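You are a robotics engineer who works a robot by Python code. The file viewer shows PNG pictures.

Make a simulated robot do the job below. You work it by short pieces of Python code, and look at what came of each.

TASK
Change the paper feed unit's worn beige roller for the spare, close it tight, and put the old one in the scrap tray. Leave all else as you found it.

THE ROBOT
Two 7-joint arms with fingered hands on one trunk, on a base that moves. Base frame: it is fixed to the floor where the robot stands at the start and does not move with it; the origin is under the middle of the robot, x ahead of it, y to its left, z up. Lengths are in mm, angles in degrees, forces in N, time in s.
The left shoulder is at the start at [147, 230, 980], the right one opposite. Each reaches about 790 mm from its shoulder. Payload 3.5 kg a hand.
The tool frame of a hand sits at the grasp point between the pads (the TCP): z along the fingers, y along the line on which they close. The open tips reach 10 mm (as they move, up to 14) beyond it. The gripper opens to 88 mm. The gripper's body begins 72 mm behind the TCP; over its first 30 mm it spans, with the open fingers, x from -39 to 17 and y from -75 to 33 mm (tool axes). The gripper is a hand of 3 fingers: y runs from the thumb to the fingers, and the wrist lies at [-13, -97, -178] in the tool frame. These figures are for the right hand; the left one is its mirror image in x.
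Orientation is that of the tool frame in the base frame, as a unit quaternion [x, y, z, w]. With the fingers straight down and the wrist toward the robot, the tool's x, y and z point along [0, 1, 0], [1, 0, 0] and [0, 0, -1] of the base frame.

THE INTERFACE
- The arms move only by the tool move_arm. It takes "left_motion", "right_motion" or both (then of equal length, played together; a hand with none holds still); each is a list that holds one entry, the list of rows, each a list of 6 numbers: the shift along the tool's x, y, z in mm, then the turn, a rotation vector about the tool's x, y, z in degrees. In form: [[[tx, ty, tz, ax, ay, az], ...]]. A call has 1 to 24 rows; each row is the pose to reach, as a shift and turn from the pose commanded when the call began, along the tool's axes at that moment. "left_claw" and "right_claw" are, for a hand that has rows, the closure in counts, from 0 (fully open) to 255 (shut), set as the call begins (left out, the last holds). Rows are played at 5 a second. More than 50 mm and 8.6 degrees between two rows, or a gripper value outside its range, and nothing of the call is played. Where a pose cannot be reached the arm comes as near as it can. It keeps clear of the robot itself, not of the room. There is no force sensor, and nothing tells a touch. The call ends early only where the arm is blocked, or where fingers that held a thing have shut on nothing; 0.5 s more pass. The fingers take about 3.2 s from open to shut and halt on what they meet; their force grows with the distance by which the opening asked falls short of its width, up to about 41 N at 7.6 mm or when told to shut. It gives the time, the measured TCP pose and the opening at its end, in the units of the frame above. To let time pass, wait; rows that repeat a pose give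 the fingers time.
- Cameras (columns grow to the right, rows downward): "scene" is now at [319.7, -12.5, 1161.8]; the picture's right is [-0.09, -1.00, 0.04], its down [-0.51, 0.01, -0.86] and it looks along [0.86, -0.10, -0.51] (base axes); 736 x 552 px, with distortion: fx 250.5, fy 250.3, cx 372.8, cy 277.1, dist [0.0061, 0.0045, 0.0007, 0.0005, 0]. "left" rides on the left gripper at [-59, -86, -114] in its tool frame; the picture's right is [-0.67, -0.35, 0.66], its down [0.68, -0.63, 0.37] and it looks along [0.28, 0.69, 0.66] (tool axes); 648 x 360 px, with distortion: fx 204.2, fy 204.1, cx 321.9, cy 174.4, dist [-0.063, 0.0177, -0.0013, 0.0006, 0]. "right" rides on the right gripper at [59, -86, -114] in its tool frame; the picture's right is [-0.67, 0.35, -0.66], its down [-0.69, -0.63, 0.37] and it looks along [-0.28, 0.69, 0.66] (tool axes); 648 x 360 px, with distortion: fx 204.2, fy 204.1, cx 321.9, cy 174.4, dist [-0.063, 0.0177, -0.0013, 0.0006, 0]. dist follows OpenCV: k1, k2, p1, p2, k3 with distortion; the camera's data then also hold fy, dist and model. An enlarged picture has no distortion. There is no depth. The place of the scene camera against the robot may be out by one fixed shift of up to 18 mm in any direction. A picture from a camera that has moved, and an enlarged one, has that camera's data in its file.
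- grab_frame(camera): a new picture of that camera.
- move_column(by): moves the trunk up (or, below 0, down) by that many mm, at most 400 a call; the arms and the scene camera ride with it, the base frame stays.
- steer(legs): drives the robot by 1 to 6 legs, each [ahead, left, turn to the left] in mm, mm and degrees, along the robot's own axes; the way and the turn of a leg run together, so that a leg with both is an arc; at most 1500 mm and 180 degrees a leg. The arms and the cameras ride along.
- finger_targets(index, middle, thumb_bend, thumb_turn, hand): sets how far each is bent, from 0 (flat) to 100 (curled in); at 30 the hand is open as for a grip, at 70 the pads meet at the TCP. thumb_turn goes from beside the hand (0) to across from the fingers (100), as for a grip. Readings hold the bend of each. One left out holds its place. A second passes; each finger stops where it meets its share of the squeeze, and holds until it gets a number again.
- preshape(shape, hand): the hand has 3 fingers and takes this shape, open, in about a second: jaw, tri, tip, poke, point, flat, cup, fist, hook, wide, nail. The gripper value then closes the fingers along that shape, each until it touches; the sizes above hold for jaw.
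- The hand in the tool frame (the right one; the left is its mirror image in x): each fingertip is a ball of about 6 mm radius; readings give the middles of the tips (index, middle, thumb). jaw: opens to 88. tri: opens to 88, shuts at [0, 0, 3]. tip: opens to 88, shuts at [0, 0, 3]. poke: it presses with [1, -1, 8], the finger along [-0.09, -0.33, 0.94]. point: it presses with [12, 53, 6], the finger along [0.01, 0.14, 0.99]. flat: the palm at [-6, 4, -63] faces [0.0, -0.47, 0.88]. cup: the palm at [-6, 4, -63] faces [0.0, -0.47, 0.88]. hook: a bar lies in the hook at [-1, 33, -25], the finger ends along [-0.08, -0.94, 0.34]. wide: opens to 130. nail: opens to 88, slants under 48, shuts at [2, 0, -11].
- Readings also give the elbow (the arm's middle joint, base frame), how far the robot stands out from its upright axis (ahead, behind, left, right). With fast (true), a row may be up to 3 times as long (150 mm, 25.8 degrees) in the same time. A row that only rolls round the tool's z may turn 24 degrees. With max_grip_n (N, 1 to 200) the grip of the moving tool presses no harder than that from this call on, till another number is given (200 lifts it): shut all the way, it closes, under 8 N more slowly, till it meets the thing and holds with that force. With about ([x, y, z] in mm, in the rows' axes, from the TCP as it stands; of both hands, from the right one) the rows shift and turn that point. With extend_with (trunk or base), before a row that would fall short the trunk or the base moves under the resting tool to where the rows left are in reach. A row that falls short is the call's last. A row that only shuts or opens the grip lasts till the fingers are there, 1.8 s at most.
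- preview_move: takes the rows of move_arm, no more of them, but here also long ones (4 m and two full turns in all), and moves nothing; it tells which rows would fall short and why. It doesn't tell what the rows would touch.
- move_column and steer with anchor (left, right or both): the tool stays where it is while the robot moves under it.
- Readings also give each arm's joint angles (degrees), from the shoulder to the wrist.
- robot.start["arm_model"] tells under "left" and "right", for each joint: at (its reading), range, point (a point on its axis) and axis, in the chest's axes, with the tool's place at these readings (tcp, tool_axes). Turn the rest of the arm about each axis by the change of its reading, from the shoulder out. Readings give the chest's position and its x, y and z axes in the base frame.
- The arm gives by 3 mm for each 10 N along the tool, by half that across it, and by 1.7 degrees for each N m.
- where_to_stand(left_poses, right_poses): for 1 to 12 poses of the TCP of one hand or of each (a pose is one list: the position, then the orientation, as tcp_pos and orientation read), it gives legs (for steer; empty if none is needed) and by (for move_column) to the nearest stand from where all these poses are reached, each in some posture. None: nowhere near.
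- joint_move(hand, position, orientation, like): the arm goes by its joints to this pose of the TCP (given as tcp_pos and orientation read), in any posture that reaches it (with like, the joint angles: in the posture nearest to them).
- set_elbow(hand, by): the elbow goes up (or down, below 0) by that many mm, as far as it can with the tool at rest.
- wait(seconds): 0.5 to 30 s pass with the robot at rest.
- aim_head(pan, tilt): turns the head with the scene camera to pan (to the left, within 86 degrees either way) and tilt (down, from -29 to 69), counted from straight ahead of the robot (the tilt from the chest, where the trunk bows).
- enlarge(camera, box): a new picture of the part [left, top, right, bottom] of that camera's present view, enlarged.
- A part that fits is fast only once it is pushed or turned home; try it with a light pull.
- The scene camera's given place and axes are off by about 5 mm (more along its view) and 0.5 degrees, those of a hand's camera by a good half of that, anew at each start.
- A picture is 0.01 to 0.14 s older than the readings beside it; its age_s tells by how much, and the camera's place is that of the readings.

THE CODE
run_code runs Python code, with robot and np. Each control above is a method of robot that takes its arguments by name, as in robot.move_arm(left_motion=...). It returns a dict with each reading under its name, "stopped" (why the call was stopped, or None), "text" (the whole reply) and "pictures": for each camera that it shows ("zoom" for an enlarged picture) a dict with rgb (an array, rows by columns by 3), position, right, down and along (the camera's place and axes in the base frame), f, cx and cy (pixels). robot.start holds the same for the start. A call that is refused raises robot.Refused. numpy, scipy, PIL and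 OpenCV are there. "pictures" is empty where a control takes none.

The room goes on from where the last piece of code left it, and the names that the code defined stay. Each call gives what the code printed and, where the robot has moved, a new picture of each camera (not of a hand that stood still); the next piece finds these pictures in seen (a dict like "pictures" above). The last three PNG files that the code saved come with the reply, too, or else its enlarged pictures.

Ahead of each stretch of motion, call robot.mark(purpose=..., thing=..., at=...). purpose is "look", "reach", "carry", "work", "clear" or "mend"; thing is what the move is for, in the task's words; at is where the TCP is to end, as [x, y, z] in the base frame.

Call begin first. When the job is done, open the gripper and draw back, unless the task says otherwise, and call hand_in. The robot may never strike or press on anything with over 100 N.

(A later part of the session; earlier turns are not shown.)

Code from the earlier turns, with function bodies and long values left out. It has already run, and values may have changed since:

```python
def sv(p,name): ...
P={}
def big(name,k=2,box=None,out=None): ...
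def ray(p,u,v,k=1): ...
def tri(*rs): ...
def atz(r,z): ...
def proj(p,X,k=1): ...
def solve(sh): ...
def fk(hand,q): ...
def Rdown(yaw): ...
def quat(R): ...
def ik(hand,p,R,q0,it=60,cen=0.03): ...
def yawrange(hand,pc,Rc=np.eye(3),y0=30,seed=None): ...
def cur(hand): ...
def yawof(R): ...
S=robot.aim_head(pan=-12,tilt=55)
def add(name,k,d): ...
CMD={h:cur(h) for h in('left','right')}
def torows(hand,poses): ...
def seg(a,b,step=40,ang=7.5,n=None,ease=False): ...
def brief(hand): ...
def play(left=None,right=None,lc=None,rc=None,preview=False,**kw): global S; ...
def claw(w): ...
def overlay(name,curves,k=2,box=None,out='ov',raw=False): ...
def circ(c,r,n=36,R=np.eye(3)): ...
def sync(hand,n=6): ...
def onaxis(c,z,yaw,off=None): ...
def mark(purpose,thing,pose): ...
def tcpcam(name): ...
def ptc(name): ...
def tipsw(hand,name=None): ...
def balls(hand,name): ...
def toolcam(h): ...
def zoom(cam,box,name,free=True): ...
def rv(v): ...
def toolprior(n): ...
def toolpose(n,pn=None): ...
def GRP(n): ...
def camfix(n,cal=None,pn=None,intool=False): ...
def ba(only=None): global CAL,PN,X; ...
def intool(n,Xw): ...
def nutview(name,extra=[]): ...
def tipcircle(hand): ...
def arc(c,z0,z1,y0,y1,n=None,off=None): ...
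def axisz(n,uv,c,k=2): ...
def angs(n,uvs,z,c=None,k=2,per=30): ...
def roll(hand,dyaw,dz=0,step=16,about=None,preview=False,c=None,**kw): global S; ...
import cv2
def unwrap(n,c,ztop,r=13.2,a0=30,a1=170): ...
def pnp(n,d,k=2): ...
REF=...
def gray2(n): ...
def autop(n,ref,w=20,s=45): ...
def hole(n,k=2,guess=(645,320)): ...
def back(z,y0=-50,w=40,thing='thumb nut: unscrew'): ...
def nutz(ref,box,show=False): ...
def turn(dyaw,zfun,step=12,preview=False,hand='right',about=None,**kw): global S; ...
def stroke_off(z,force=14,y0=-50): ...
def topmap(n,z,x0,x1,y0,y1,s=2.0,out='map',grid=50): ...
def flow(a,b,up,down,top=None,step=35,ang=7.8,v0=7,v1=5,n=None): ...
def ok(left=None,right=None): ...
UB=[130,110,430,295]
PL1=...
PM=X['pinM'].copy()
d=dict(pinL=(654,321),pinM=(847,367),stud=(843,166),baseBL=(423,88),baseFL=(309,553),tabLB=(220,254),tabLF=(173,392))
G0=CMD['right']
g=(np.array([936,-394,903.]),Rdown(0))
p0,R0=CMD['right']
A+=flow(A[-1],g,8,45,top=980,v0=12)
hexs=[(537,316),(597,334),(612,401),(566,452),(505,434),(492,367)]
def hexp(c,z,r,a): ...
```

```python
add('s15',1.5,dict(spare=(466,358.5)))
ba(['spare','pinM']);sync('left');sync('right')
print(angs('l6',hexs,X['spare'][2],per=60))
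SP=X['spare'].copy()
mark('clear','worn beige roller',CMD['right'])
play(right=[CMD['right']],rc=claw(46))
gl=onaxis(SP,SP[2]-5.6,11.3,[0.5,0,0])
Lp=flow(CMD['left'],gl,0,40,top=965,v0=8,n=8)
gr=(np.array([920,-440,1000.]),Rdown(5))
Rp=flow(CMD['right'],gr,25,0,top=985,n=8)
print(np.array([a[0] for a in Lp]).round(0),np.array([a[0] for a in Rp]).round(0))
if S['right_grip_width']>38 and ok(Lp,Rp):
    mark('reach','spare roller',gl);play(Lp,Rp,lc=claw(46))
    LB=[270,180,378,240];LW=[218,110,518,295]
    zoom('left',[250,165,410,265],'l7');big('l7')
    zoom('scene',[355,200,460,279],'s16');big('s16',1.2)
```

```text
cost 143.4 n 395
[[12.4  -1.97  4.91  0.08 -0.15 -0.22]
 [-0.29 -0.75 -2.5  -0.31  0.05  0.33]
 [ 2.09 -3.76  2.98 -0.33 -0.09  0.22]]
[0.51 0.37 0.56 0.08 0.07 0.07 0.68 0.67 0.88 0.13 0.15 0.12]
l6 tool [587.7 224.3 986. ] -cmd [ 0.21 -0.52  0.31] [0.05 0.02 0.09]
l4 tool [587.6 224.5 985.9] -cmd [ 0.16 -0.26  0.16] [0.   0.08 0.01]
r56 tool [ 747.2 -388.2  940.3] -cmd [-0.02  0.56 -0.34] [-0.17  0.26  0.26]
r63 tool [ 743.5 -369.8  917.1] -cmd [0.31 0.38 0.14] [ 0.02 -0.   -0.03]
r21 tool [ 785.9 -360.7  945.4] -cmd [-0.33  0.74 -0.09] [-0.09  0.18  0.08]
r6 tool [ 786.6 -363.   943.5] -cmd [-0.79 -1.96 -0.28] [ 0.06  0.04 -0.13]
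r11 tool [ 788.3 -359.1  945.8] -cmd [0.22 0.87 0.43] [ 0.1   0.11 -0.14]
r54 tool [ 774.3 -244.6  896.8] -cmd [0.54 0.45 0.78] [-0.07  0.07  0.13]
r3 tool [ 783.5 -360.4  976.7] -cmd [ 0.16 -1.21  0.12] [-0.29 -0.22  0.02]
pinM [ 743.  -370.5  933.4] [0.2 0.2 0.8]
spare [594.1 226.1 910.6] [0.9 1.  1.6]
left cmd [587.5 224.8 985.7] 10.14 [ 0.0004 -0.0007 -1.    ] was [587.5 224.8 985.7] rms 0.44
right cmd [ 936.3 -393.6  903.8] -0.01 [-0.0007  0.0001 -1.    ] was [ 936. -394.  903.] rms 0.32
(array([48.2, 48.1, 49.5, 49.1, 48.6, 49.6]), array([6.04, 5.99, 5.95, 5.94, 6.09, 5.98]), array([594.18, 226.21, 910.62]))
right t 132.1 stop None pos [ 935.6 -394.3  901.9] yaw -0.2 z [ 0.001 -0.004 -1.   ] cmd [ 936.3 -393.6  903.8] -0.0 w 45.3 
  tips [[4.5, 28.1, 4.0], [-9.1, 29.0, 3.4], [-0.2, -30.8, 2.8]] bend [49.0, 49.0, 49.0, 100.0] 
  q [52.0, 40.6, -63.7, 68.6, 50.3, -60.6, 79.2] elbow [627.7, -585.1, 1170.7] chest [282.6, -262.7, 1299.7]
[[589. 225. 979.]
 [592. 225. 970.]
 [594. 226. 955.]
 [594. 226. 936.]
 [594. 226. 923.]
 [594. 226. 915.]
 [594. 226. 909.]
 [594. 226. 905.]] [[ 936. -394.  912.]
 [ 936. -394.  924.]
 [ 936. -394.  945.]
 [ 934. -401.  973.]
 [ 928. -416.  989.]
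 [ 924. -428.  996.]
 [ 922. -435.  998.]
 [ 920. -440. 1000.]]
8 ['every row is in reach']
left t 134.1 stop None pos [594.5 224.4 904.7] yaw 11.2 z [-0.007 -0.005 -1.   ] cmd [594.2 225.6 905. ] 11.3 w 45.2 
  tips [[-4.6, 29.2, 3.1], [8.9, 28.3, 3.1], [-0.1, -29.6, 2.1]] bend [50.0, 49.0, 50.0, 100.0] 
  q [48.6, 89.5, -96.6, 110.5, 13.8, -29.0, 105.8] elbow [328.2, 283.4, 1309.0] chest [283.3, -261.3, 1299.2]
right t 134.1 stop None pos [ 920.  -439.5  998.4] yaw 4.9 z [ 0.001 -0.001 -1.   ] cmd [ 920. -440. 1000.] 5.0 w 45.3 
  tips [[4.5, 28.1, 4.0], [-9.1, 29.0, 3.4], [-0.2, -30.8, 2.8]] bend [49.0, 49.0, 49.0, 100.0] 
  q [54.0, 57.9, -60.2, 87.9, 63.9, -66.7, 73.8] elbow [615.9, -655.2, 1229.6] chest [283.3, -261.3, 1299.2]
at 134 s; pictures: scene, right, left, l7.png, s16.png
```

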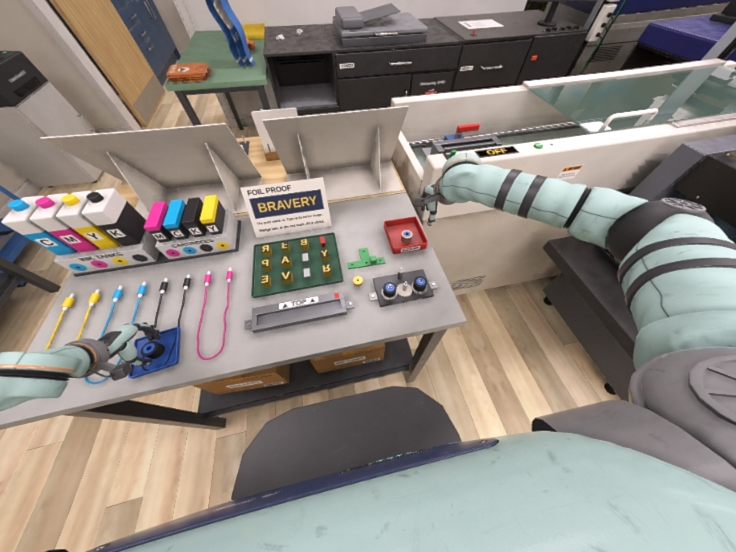

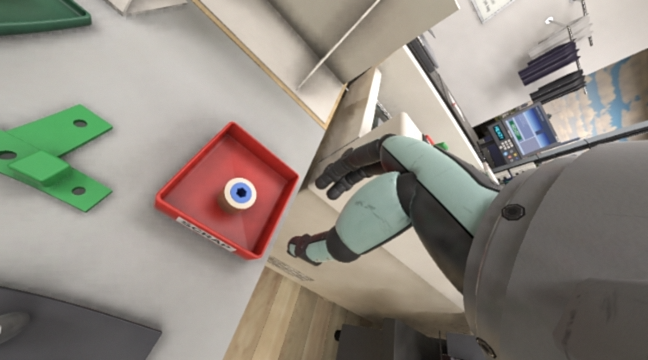

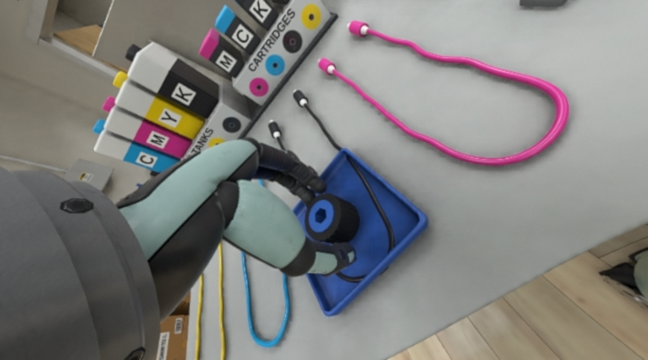

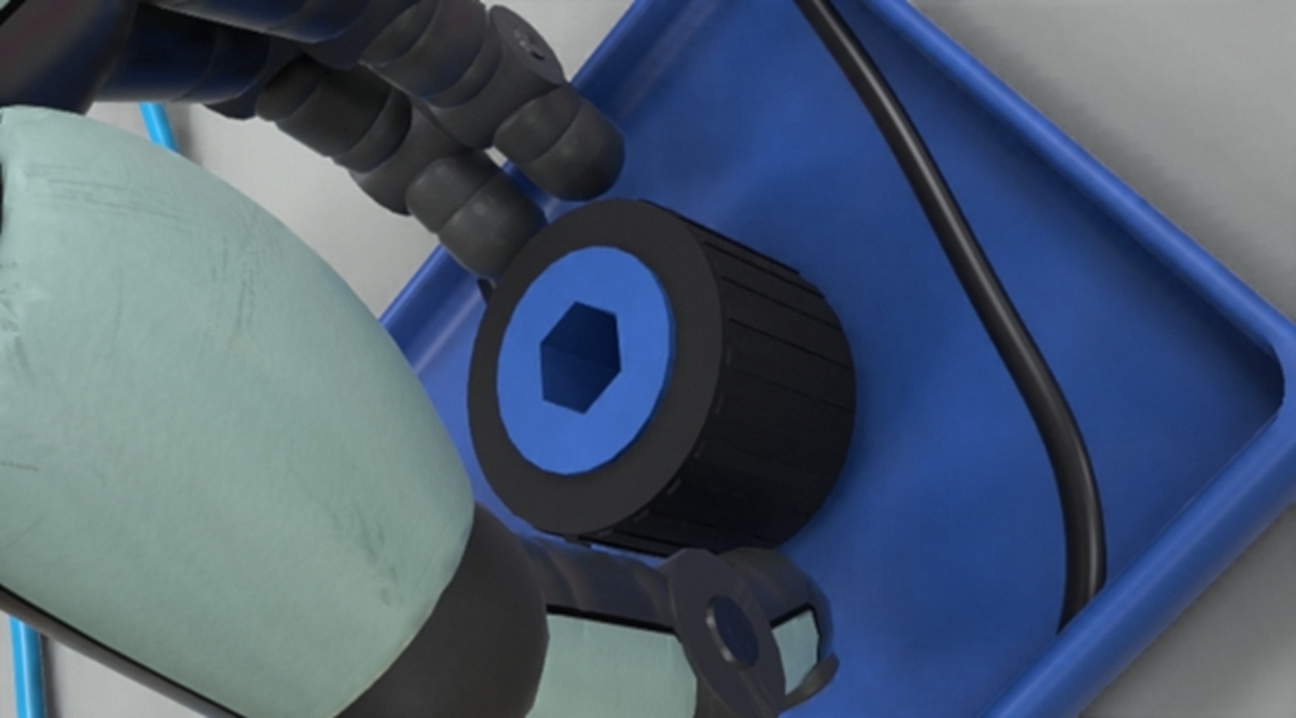

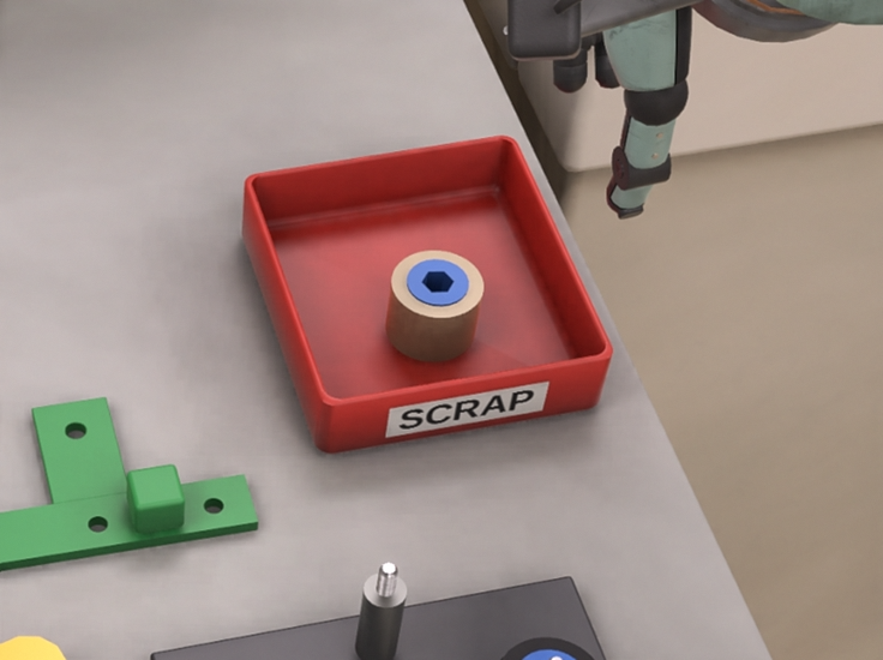

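```python
hx=[(576,300),(617,316),(622,371),(583,414),(542,399),(540,343)]
add('l7',2,dict(spare=tuple(np.mean(hx,0))))
ba(['spare']);print(intool('l7',X['spare']),angs('l7',hx,X['spare'][2],per=60))
SP=X['spare'].copy()
overlay('l7',[circ(SP,11.5),circ(SP-[0,0,.6],17),circ(SP-[0,0,24.6],17)])
```

```text
cost 143.4 n 397
[[12.44 -2.    4.87  0.08 -0.15 -0.22]
 [-0.28 -0.75 -2.51 -0.31  0.05  0.33]
 [ 2.12 -3.82  2.94 -0.34 -0.1   0.23]]
[0.51 0.37 0.55 0.08 0.07 0.07 0.65 0.64 0.86 0.12 0.14 0.11]
l6 tool [587.7 224.3 986. ] -cmd [ 0.19 -0.48  0.32] [0.05 0.02 0.09]
l4 tool [587.6 224.6 985.9] -cmd [ 0.13 -0.23  0.16] [0.01 0.08 0.01]
l7 tool [594.6 225.1 905. ] -cmd [ 0.34 -0.5  -0.04] [-0.13  0.2  -0.11]
r56 tool [ 747.2 -388.2  940.3] -cmd [-0.02  0.56 -0.34] [-0.17  0.26  0.26]
r63 tool [ 743.5 -369.8  917.1] -cmd [0.31 0.38 0.14] [ 0.02 -0.   -0.03]
r21 tool [ 785.9 -360.7  945.4] -cmd [-0.33  0.74 -0.09] [-0.09  0.18  0.08]
r6 tool [ 786.6 -363.   943.5] -cmd [-0.79 -1.95 -0.28] [ 0.06  0.04 -0.13]
r11 tool [ 788.3 -359.1  945.8] -cmd [0.22 0.87 0.43] [ 0.1   0.11 -0.14]
r54 tool [ 774.3 -244.6  896.8] -cmd [0.54 0.46 0.78] [-0.07  0.07  0.13]
r3 tool [ 783.5 -360.4  976.7] -cmd [ 0.16 -1.21  0.12] [-0.29 -0.22  0.02]
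spare [594.1 226.1 910.7] [0.8 0.9 1.4]
[ 1.07 -0.33 -5.73] (array([48.2, 46.1, 49. , 48.3, 47.4, 48.5]), array([6.15, 5.95, 6.13, 5.94, 6.13, 6.06]), array([594.14, 226.21, 910.71]))
at 134 s; pictures: ov.png
```

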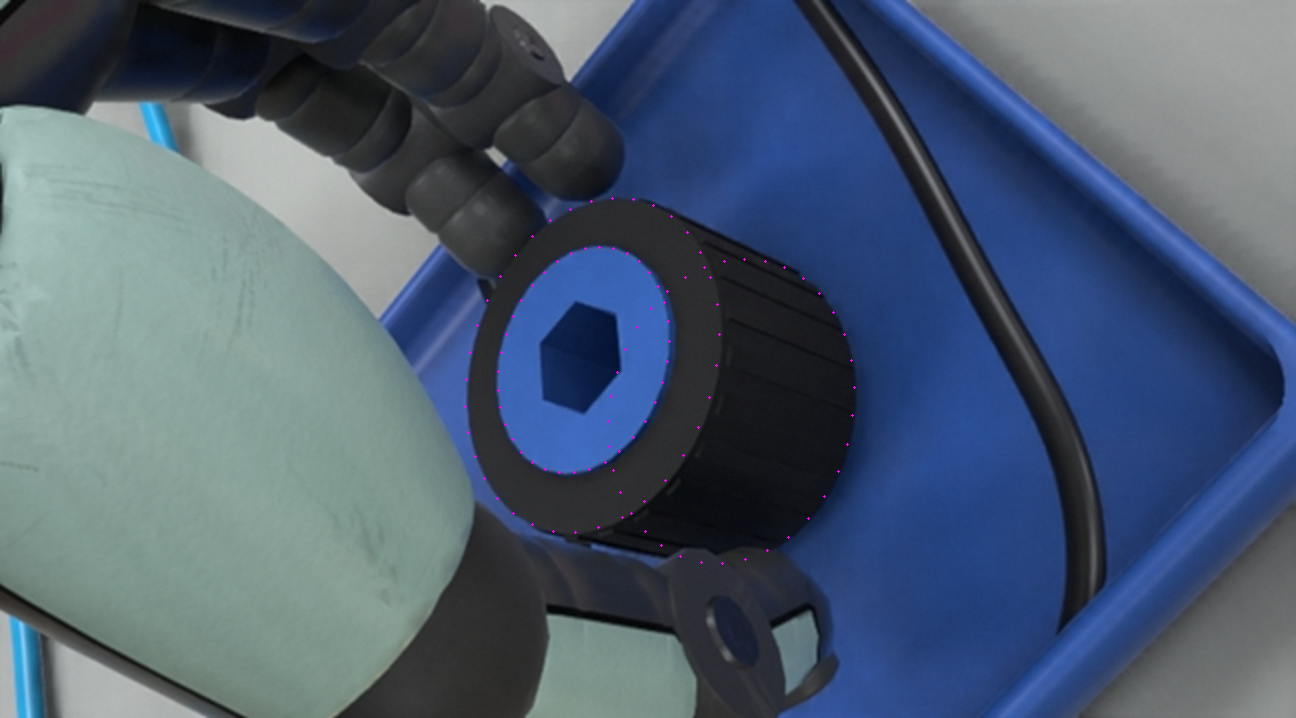

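```python
mark('reach','spare roller',CMD['left'])
play(left=[CMD['left']]*4,lc=255,max_grip_n=14)
LB=[250,165,410,265]
zoom('left',LB,'l8',free=False);overlay('l8',[circ(SP,11.5),circ(SP-[0,0,.6],17),circ(SP-[0,0,24.6],17)])
PM=X['pinM'].copy()
g=onaxis(PM,961,-26.4,[1.2,0,0])
A=flow(CMD['left'],g,25,12,top=1010,step=48,n=22)
print(np.array([a[0] for a in A]).round(0))
ok(A+[onaxis(PM,915,-26.4,[1.2,0,0])])
```

```text
left t 136.1 stop None pos [594.5 224.4 904.9] yaw 11.2 z [-0.007 -0.005 -1.   ] cmd [594.2 225.6 905. ] 11.3 w 28.5 
  tips [[-4.4, 18.5, 3.2], [9.3, 17.7, 3.4], [-0.4, -20.7, 2.9]] bend [59.0, 59.0, 56.0, 100.0] 
  q [48.6, 89.5, -96.5, 110.5, 13.8, -29.0, 105.8] elbow [328.2, 283.4, 1309.0] chest [283.3, -261.2, 1299.2]
[[ 594.  226.  913.]
 [ 594.  226.  925.]
 [ 596.  219.  944.]
 [ 603.  190.  960.]
 [ 612.  153.  971.]
 [ 622.  116.  979.]
 [ 631.   78.  984.]
 [ 640.   40.  988.]
 [ 650.    1.  991.]
 [ 659.  -37.  994.]
 [ 669.  -75.  995.]
 [ 678. -113.  996.]
 [ 688. -152.  997.]
 [ 697. -190.  997.]
 [ 707. -228.  996.]
 [ 716. -267.  994.]
 [ 726. -305.  991.]
 [ 734. -339.  986.]
 [ 740. -360.  981.]
 [ 742. -371.  975.]
 [ 742. -372.  966.]
 [ 742. -372.  961.]]
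23 ['every row is in reach']
at 136 s; pictures: scene, left, ov.png
```

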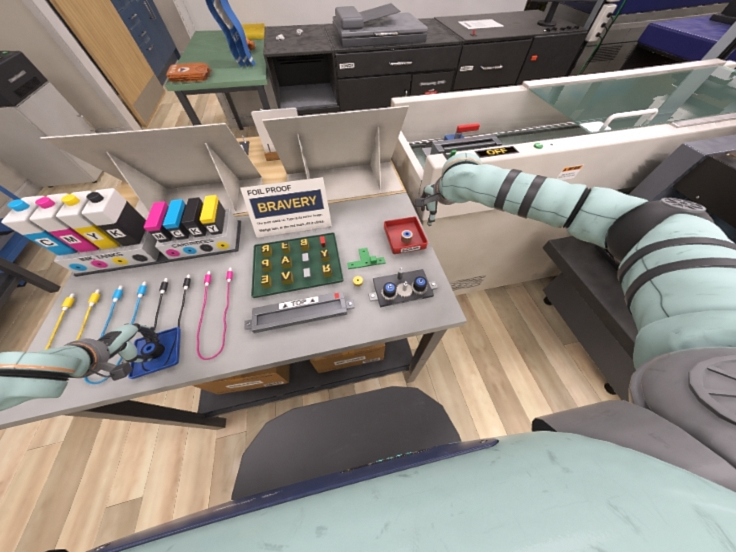

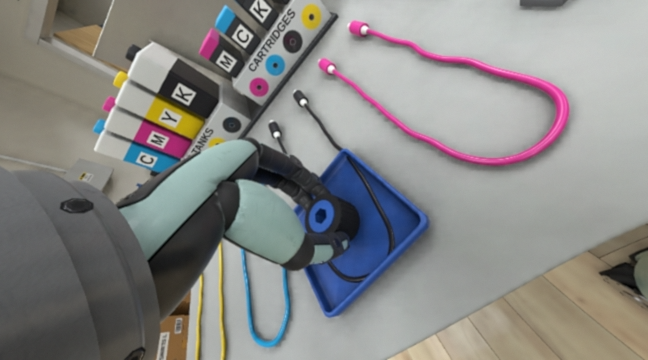

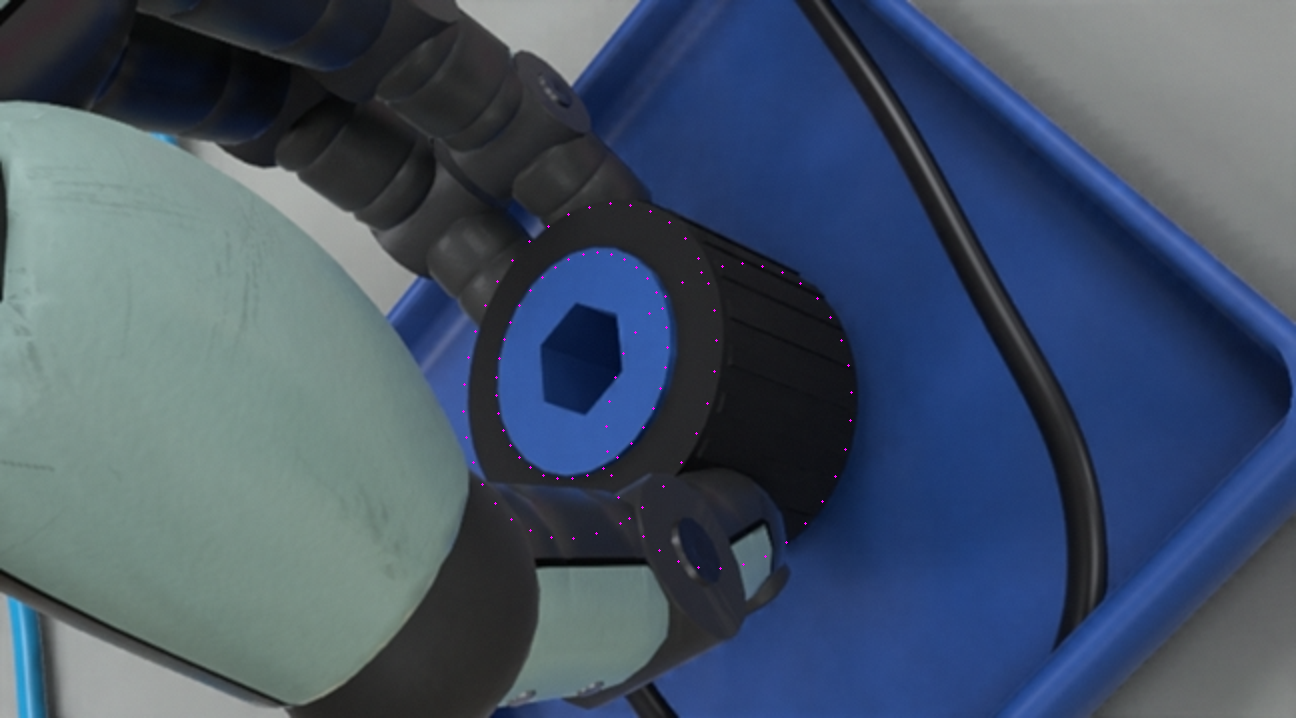

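```python
mark('carry','spare roller',g)
play(left=A)
zoom('left',LB,'l9');big('l9')
LW=[240,130,540,330]
zoom('left',LW,'l10');big('l10')
zoom('scene',[355,245,450,316],'s17');big('s17',1.5)
```

```text
left t 141.6 stop None pos [ 742.5 -371.2  960.1] yaw -26.5 z [ 0.002 -0.003 -1.   ] cmd [ 742.5 -371.5  961. ] -26.4 w 28.5 
  tips [[-4.4, 18.5, 3.2], [9.3, 17.7, 3.4], [-0.4, -20.7, 2.9]] bend [59.0, 59.0, 56.0, 100.0] 
  q [80.9, 3.1, -91.4, 76.6, 59.4, -63.5, 89.6] elbow [589.2, -52.8, 1235.9] chest [284.0, -264.4, 1298.9]
at 142 s; pictures: scene, left, l9.png, l10.png, s17.png
```

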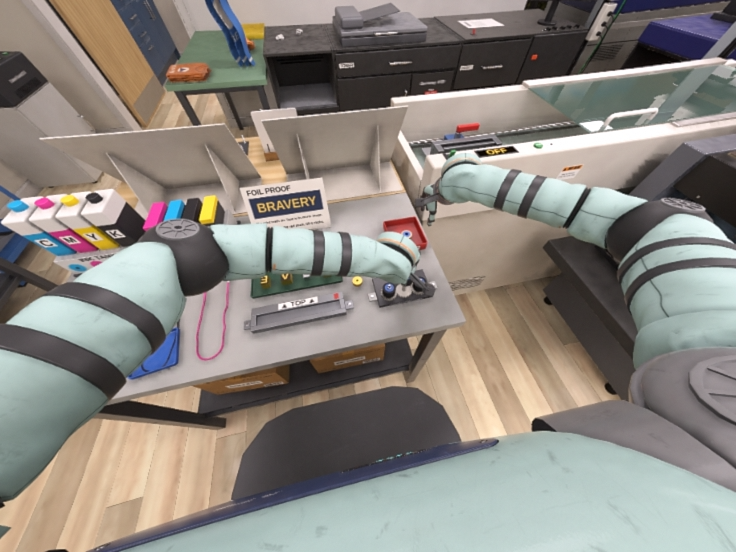

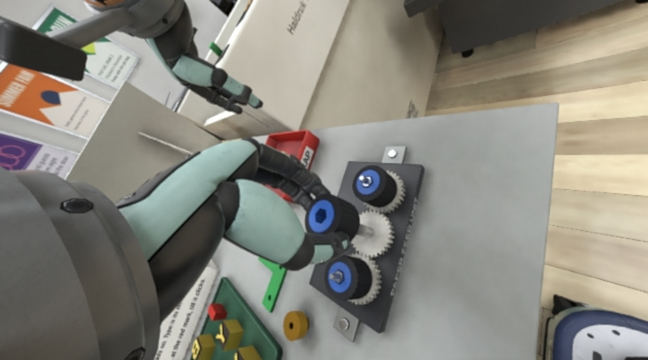

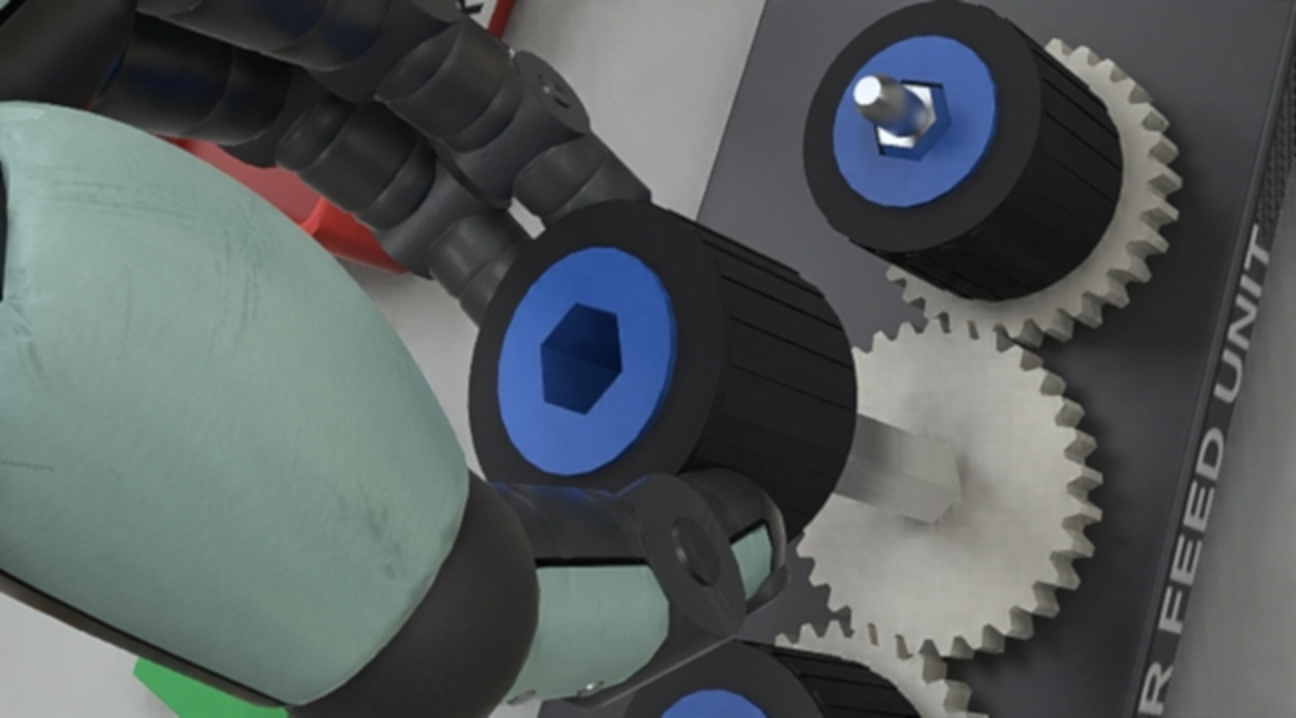

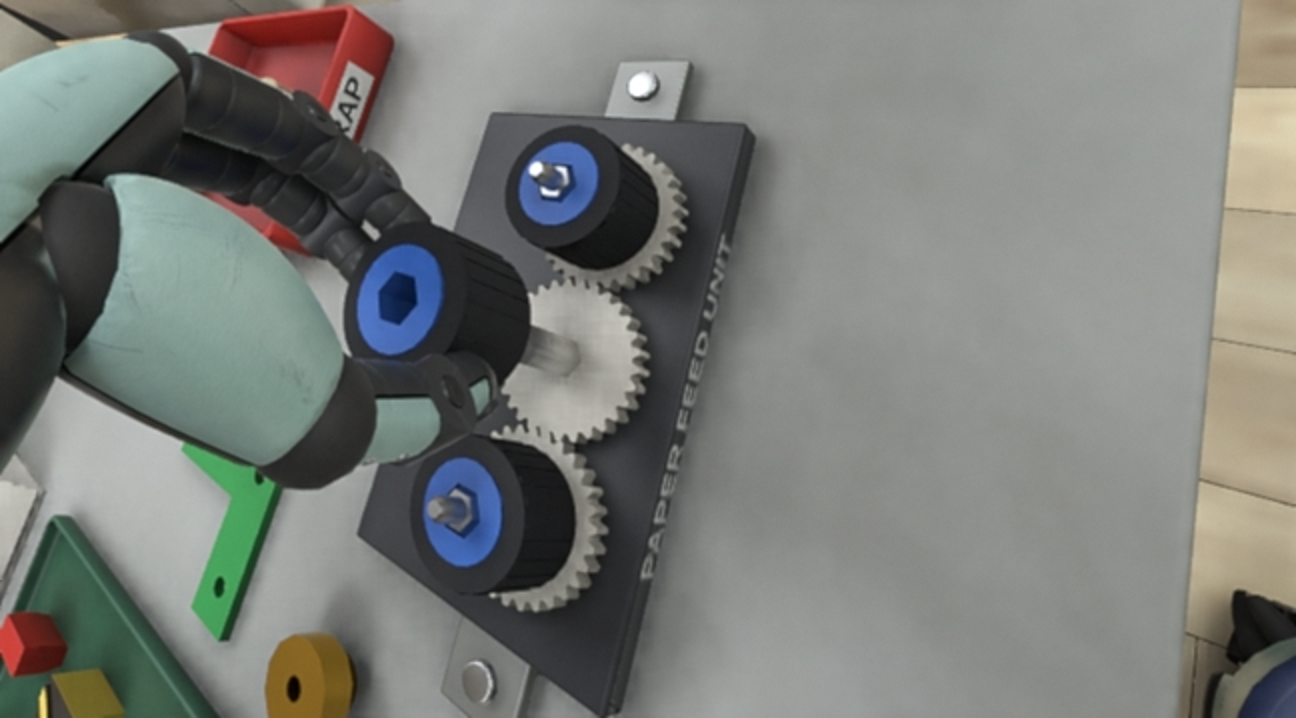

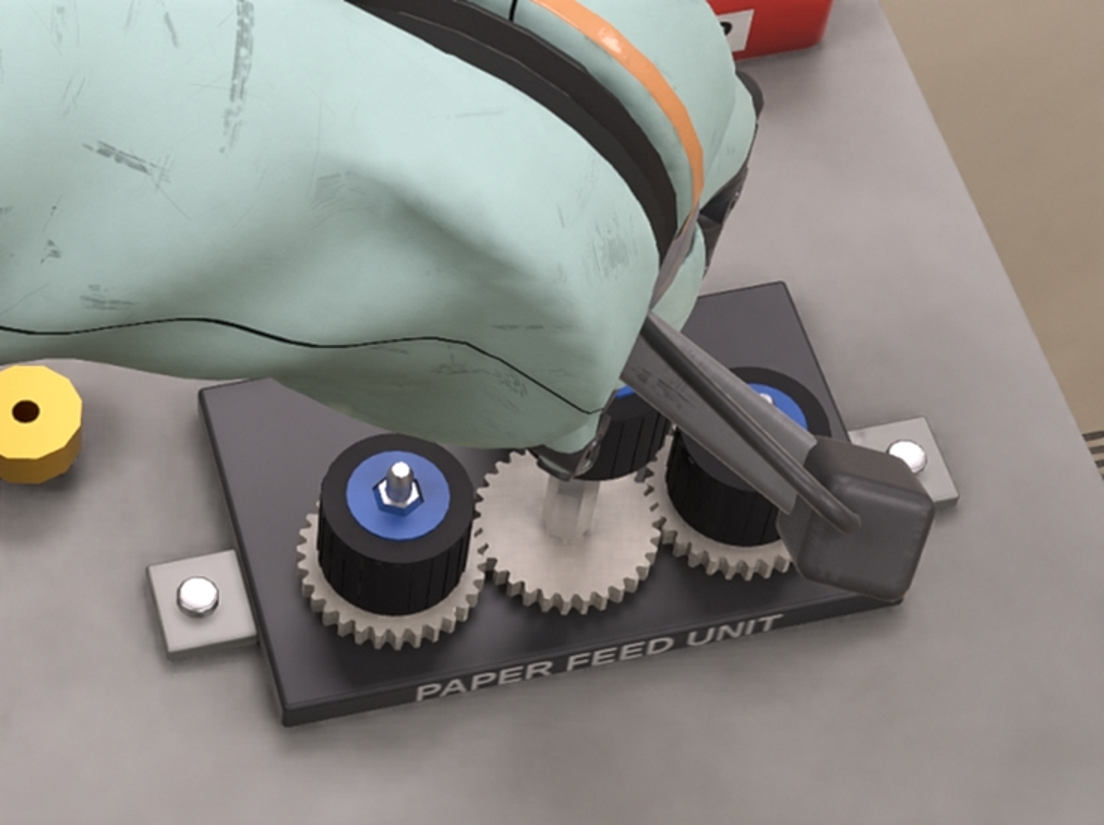

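```python
d=dict(pinR=(536,169),pinL=(435,510),baseBR=(491,113),baseFR=(746,124),baseBL=(358,534),tabRB=(620,62),tabRF=(688,61),tabLB=(441,690),nutT=(293,688))
REF['l10']=d;add('l10',2,d);add('l9',2,dict(pinR=(868,92)))
add('s17',1.5,dict(pinL=(400,470),baseBL=(200,391),baseBR=(782,281),baseFL=(284,712),tabLB=(146,567),tabLF=(167,653),tabRB=(924,417),tabRF=(958,495),nutT=(26,411)))
ba(['spare','pinM'])
rin=intool('l7',X['spare']);print(rin)
hx9=[(577,302),(618,317),(623,372),(584,415),(543,400),(541,344)]
p,R=toolpose('l9');zt=(p+R@rin)[2]
a,r_,c=angs('l9',hx9,zt,per=60);print(a,a.mean(),r_,r_.mean(),c,c-X['pinM'])
ax=R@toolpose('l7')[1].T@np.array([0,0,1.]);print('axis',ax,'bottom',c-24.6*ax-X['pinM'])
print('shaft foot',angs('l9',[(952,440),(962,487),(934,523)],898,tuple(proj(camfix('l9'),np.r_[X['pinM'][:2],898],2)),per=60))
overlay('l9',[circ(c,11.5),circ(c-.6*ax,17),circ(c-24.6*ax,17),hexp(X['pinM'],898,5.6,11.1),circ([*X['pinR'][:2],922.6],11.5)])
overlay('s17',[circ(c,11.5),circ(c-.6*ax,17),circ(c-24.6*ax,17)],k=3,box=(900,600,1500,1200),out='ov2')
```

```text
cost 149.1 n 435
[[12.36 -1.83  5.09  0.1  -0.13 -0.19]
 [-0.33 -0.72 -2.43 -0.3   0.05  0.34]
 [ 2.02 -4.11  3.21 -0.34 -0.02  0.26]]
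[0.48 0.36 0.52 0.08 0.07 0.07 0.58 0.54 0.68 0.11 0.12 0.09]
l6 tool [587.6 224.3 986. ] -cmd [ 0.18 -0.48  0.31] [0.05 0.02 0.09]
l4 tool [587.6 224.6 985.9] -cmd [ 0.13 -0.23  0.16] [0.01 0.08 0.01]
l7 tool [594.5 225.1 904.9] -cmd [ 0.3  -0.52 -0.07] [-0.13  0.2  -0.11]
l10 tool [ 742.7 -371.8  961. ] -cmd [ 0.26 -0.25 -0.05] [-0.12 -0.08 -0.1 ]
r56 tool [ 747.2 -388.2  940.3] -cmd [-0.01  0.59 -0.33] [-0.16  0.25  0.25]
r63 tool [ 743.5 -369.7  917.2] -cmd [0.31 0.43 0.16] [ 0.03 -0.   -0.03]
r21 tool [ 785.9 -360.7  945.4] -cmd [-0.34  0.77 -0.08] [-0.09  0.18  0.07]
r6 tool [ 786.5 -362.9  943.5] -cmd [-0.8  -1.92 -0.27] [ 0.07  0.04 -0.13]
r11 tool [ 788.3 -359.   945.8] -cmd [0.21 0.91 0.44] [ 0.1   0.11 -0.14]
r54 tool [ 774.3 -244.6  896.8] -cmd [0.54 0.47 0.8 ] [-0.07  0.07  0.13]
r3 tool [ 783.5 -360.4  976.7] -cmd [ 0.15 -1.17  0.12] [-0.3  -0.22  0.02]
pinM [ 743.  -370.4  933.3] [0.2 0.2 0.7]
spare [594.3 225.9 910.7] [0.7 0.8 1.3]
[ 0.82 -0.07 -5.73]
[10.7  8.5 11.4 10.7  9.6 10.6] 10.25 [6.05 5.94 6.13 5.92 6.11 6.08] 6.038333333333333 [ 742.93 -370.96  966.68] [-0.0885139  -0.53828092 33.36677686]
axis [-0.00556336  0.00254184  0.99998129] bottom [ 0.04834486 -0.60081014  8.76723703]
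shaft foot (array([13.7, 17.3, 19.3]), array([6.81, 6.33, 6.15]), array([ 743.02, -370.42,  898.  ]))
at 142 s; pictures: ov.png, ov2.png
```

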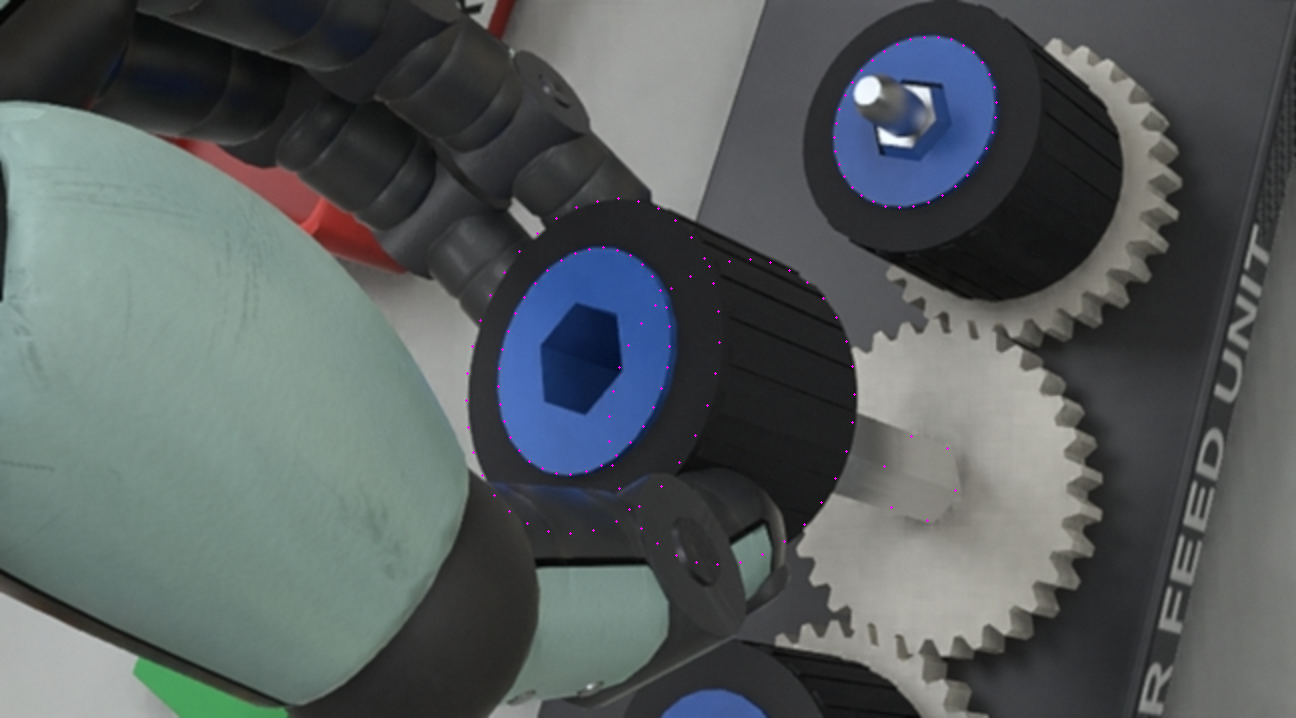

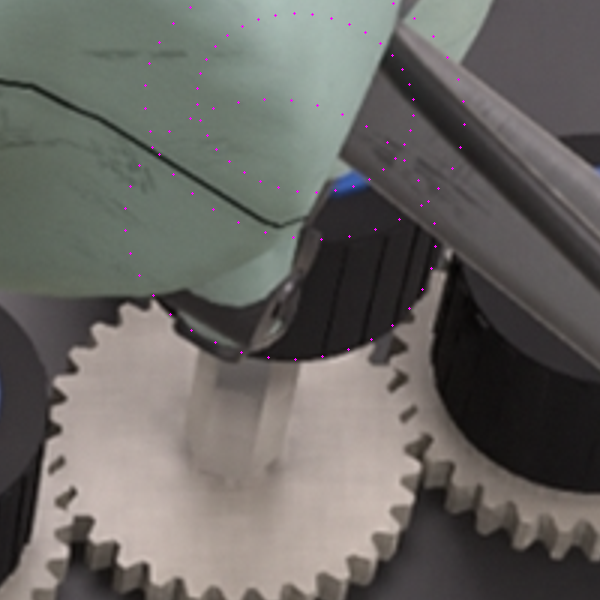

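```python
R1=Rdown(-25.2);p1=CMD['left'][0]+[0,0.55,0]
def atZ(z): return (np.r_[p1[:2],z],R1)
mark('work','spare roller: slide onto the middle shaft',atZ(915))
play(left=[atZ(z) for z in(956,951,947,944,941,938.5,936)])
def hubc(n):
    im=cv2.resize(P[n]['rgb'],None,fx=2,fy=2).astype(int);m=((im[...,2]-im[...,0])>25).astype(np.uint8)
    cs,_=cv2.findContours(m,cv2.RETR_EXTERNAL,cv2.CHAIN_APPROX_NONE);es=[cv2.fitEllipse(c) for c in cs if len(c)>300]
    return min(es,key=lambda e:np.hypot(e[0][0]-585,e[0][1]-360))
zoom('left',LB,'l11',free=False);e0,e1=hubc('l9'),hubc('l11');print(e0,e1);big('l11')
if S['left_tcp_pos'][2]<938.5 and np.hypot(*np.subtract(e0[0],e1[0]))<15:
    play(left=[atZ(z) for z in(931,926,921.5,918,915.5,914.5)])
    zoom('left',LB,'l12',free=False);big('l12')
    zoom('left',[220,115,520,340],'l13',free=False);big('l13')
```

```text
left t 143.5 stop None pos [ 742.6 -371.2  935.9] yaw -25.2 z [-0.001  0.002 -1.   ] cmd [ 742.5 -371.   936. ] -25.2 w 28.4 
  tips [[-4.4, 18.5, 3.2], [9.3, 17.7, 3.4], [-0.4, -20.7, 2.9]] bend [59.0, 59.0, 56.0, 100.0] 
  q [78.0, 1.1, -92.7, 73.0, 56.4, -62.1, 90.2] elbow [581.3, -60.2, 1216.5] chest [284.2, -264.7, 1298.9]
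((586.0591430664062, 360.8681335449219), (174.75259399414062, 237.08984375), 18.508302688598633) ((586.025146484375, 360.5624084472656), (174.51515197753906, 236.74740600585938), 18.608125686645508)
left t 145.0 stop None pos [ 741.5 -370.5  915.6] yaw -25.2 z [ 0.  0. -1.] cmd [ 742.5 -371.   914.5] -25.2 w 28.4 
  tips [[-4.4, 18.5, 3.2], [9.3, 17.7, 3.4], [-0.5, -19.3, 2.5]] bend [58.0, 59.0, 57.0, 100.0] 
  q [75.7, -0.4, -93.7, 69.8, 54.0, -59.8, 89.3] elbow [578.7, -61.7, 1206.8] chest [283.5, -264.4, 1299.0]
at 145 s; pictures: scene, left, l11.png, l12.png, l13.png
```

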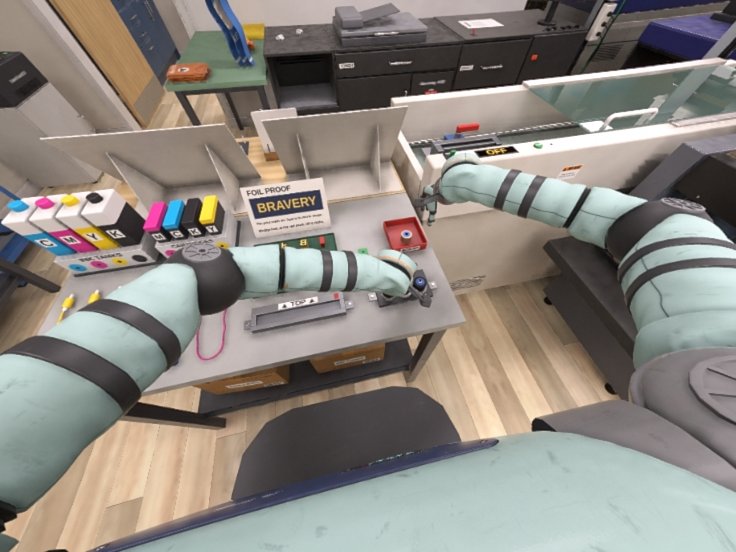

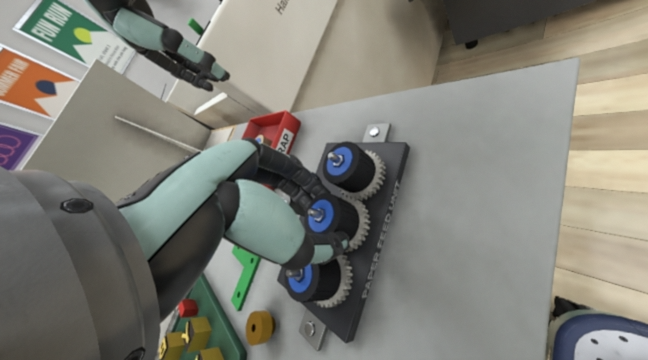

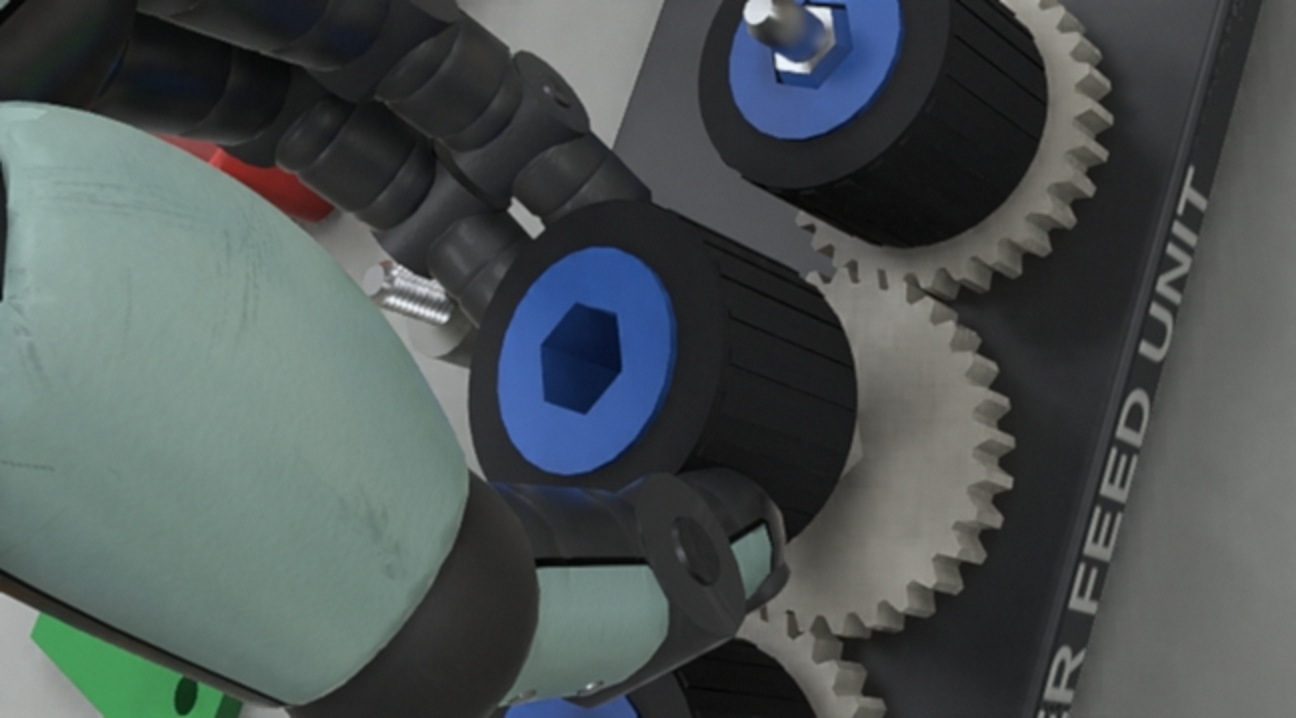

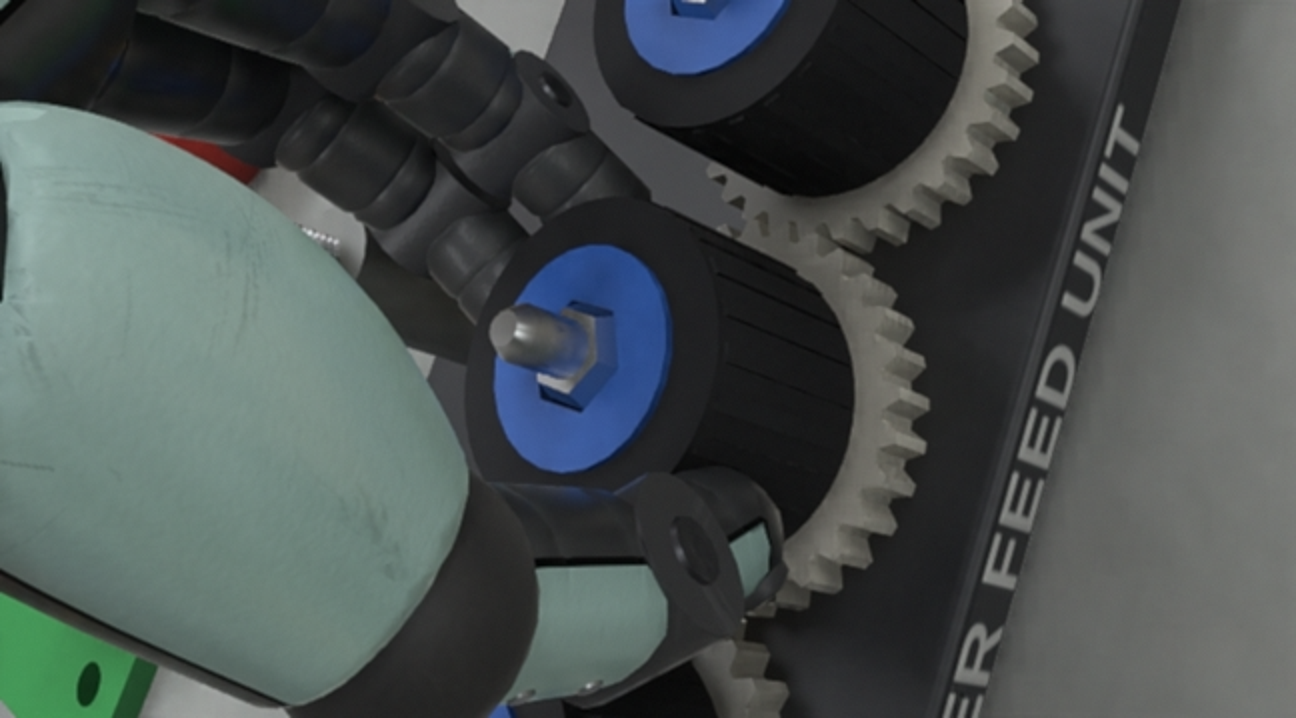

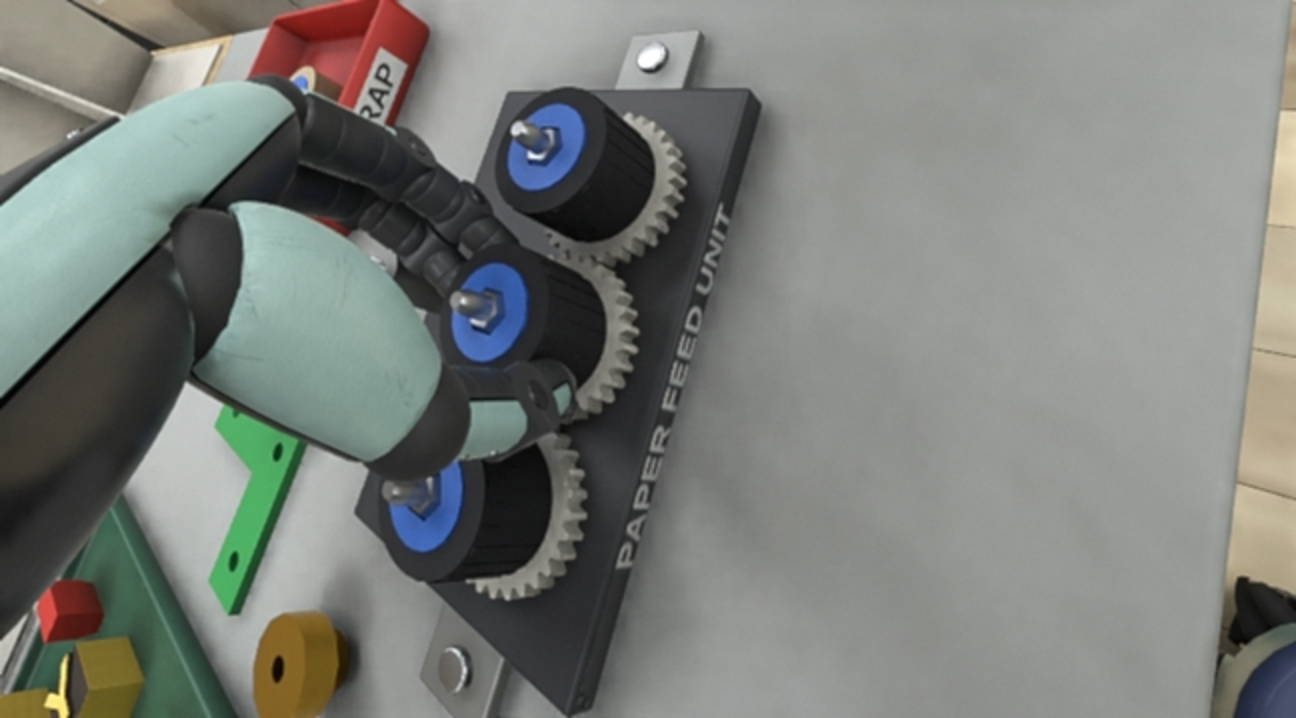

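```python
pnp('l13',dict(pinR=(518,129),pinM=(457,300),pinL=(391,493),baseBR=(507,92),baseFR=(749,89),baseBL=(355,511),tabRB=(633,36),tabRF=(699,30),tabLB=(419,673)))
print(axisz('l12',(576.5,354.5),X['pinM']),axisz('l13',(545,145),X['pinR']))
mark('clear','spare roller',CMD['left'])
play(left=[CMD['left']],lc=claw(42))
gl=(np.array([620,80,1030.]),Rdown(0))
Lp=flow(CMD['left'],gl,40,0,top=1020,step=45,v0=6,v1=12)
gr=(PL1[0]+[0,0,0.3],PL1[1])
Rp=flow(CMD['right'],gr,0,35,top=985,step=25)
Rp=[CMD['right']]*6+Rp
print(len(Lp),len(Rp))
if S['left_grip_width']>36 and ok(Lp,Rp):
    mark('reach','green retaining plate',gr);play(Lp,Rp,rc=claw(33))
    zoom('right',UB,'r68');big('r68')
    zoom('scene',[378,268,434,310],'s18');big('s18',1.5)
```

```text
l13 tool [ 742.62 -370.98  916.51] -25.18 [-0.0005 -0.0011 -1.    ] res px 2.5
(array([ 742.99, -370.31,  922.79]), 0.11) (array([ 750.96, -412.12,  923.06]), -0.49)
left t 146.3 stop None pos [ 742.9 -370.8  914.5] yaw -25.2 z [-0.001  0.002 -1.   ] cmd [ 742.5 -371.   914.5] -25.2 w 41.9 
  tips [[-5.2, 27.1, 2.8], [9.8, 26.5, 3.1], [0.2, -26.6, 2.0]] bend [51.0, 51.0, 50.0, 100.0] 
  q [75.7, -0.5, -93.8, 69.7, 53.9, -59.7, 89.3] elbow [574.8, -64.1, 1204.2] chest [283.9, -264.6, 1298.9]
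15 18
18 ['every row is in reach']
left t 150.9 stop None pos [ 621.3   80.9 1028.3] yaw 0.1 z [-0.003 -0.003 -1.   ] cmd [ 620.   80. 1030.] -0.0 w 41.9 
  tips [[-4.8, 26.7, 4.1], [9.8, 26.5, 3.1], [0.2, -26.6, 2.0]] bend [51.0, 51.0, 50.0, 100.0] 
  q [70.2, 90.2, -95.9, 136.3, 46.1, -53.5, 94.0] elbow [351.7, 272.8, 1351.4] chest [282.6, -262.5, 1298.8]
right t 150.9 stop None pos [ 849.5 -287.1  897.1] yaw 11.2 z [ 0.002 -0.004 -1.   ] cmd [ 849.2 -286.8  897. ] 11.1 w 33.1 
  tips [[5.1, 22.3, 2.8], [-8.8, 22.3, 3.2], [0.3, -24.1, 3.7]] bend [56.0, 55.0, 55.0, 100.0] 
  q [50.7, 35.7, -68.2, 84.6, 44.7, -70.6, 89.3] elbow [625.8, -565.4, 1155.8] chest [282.6, -262.5, 1298.8]
at 151 s; pictures: scene, right, left, r68.png, s18.png
```

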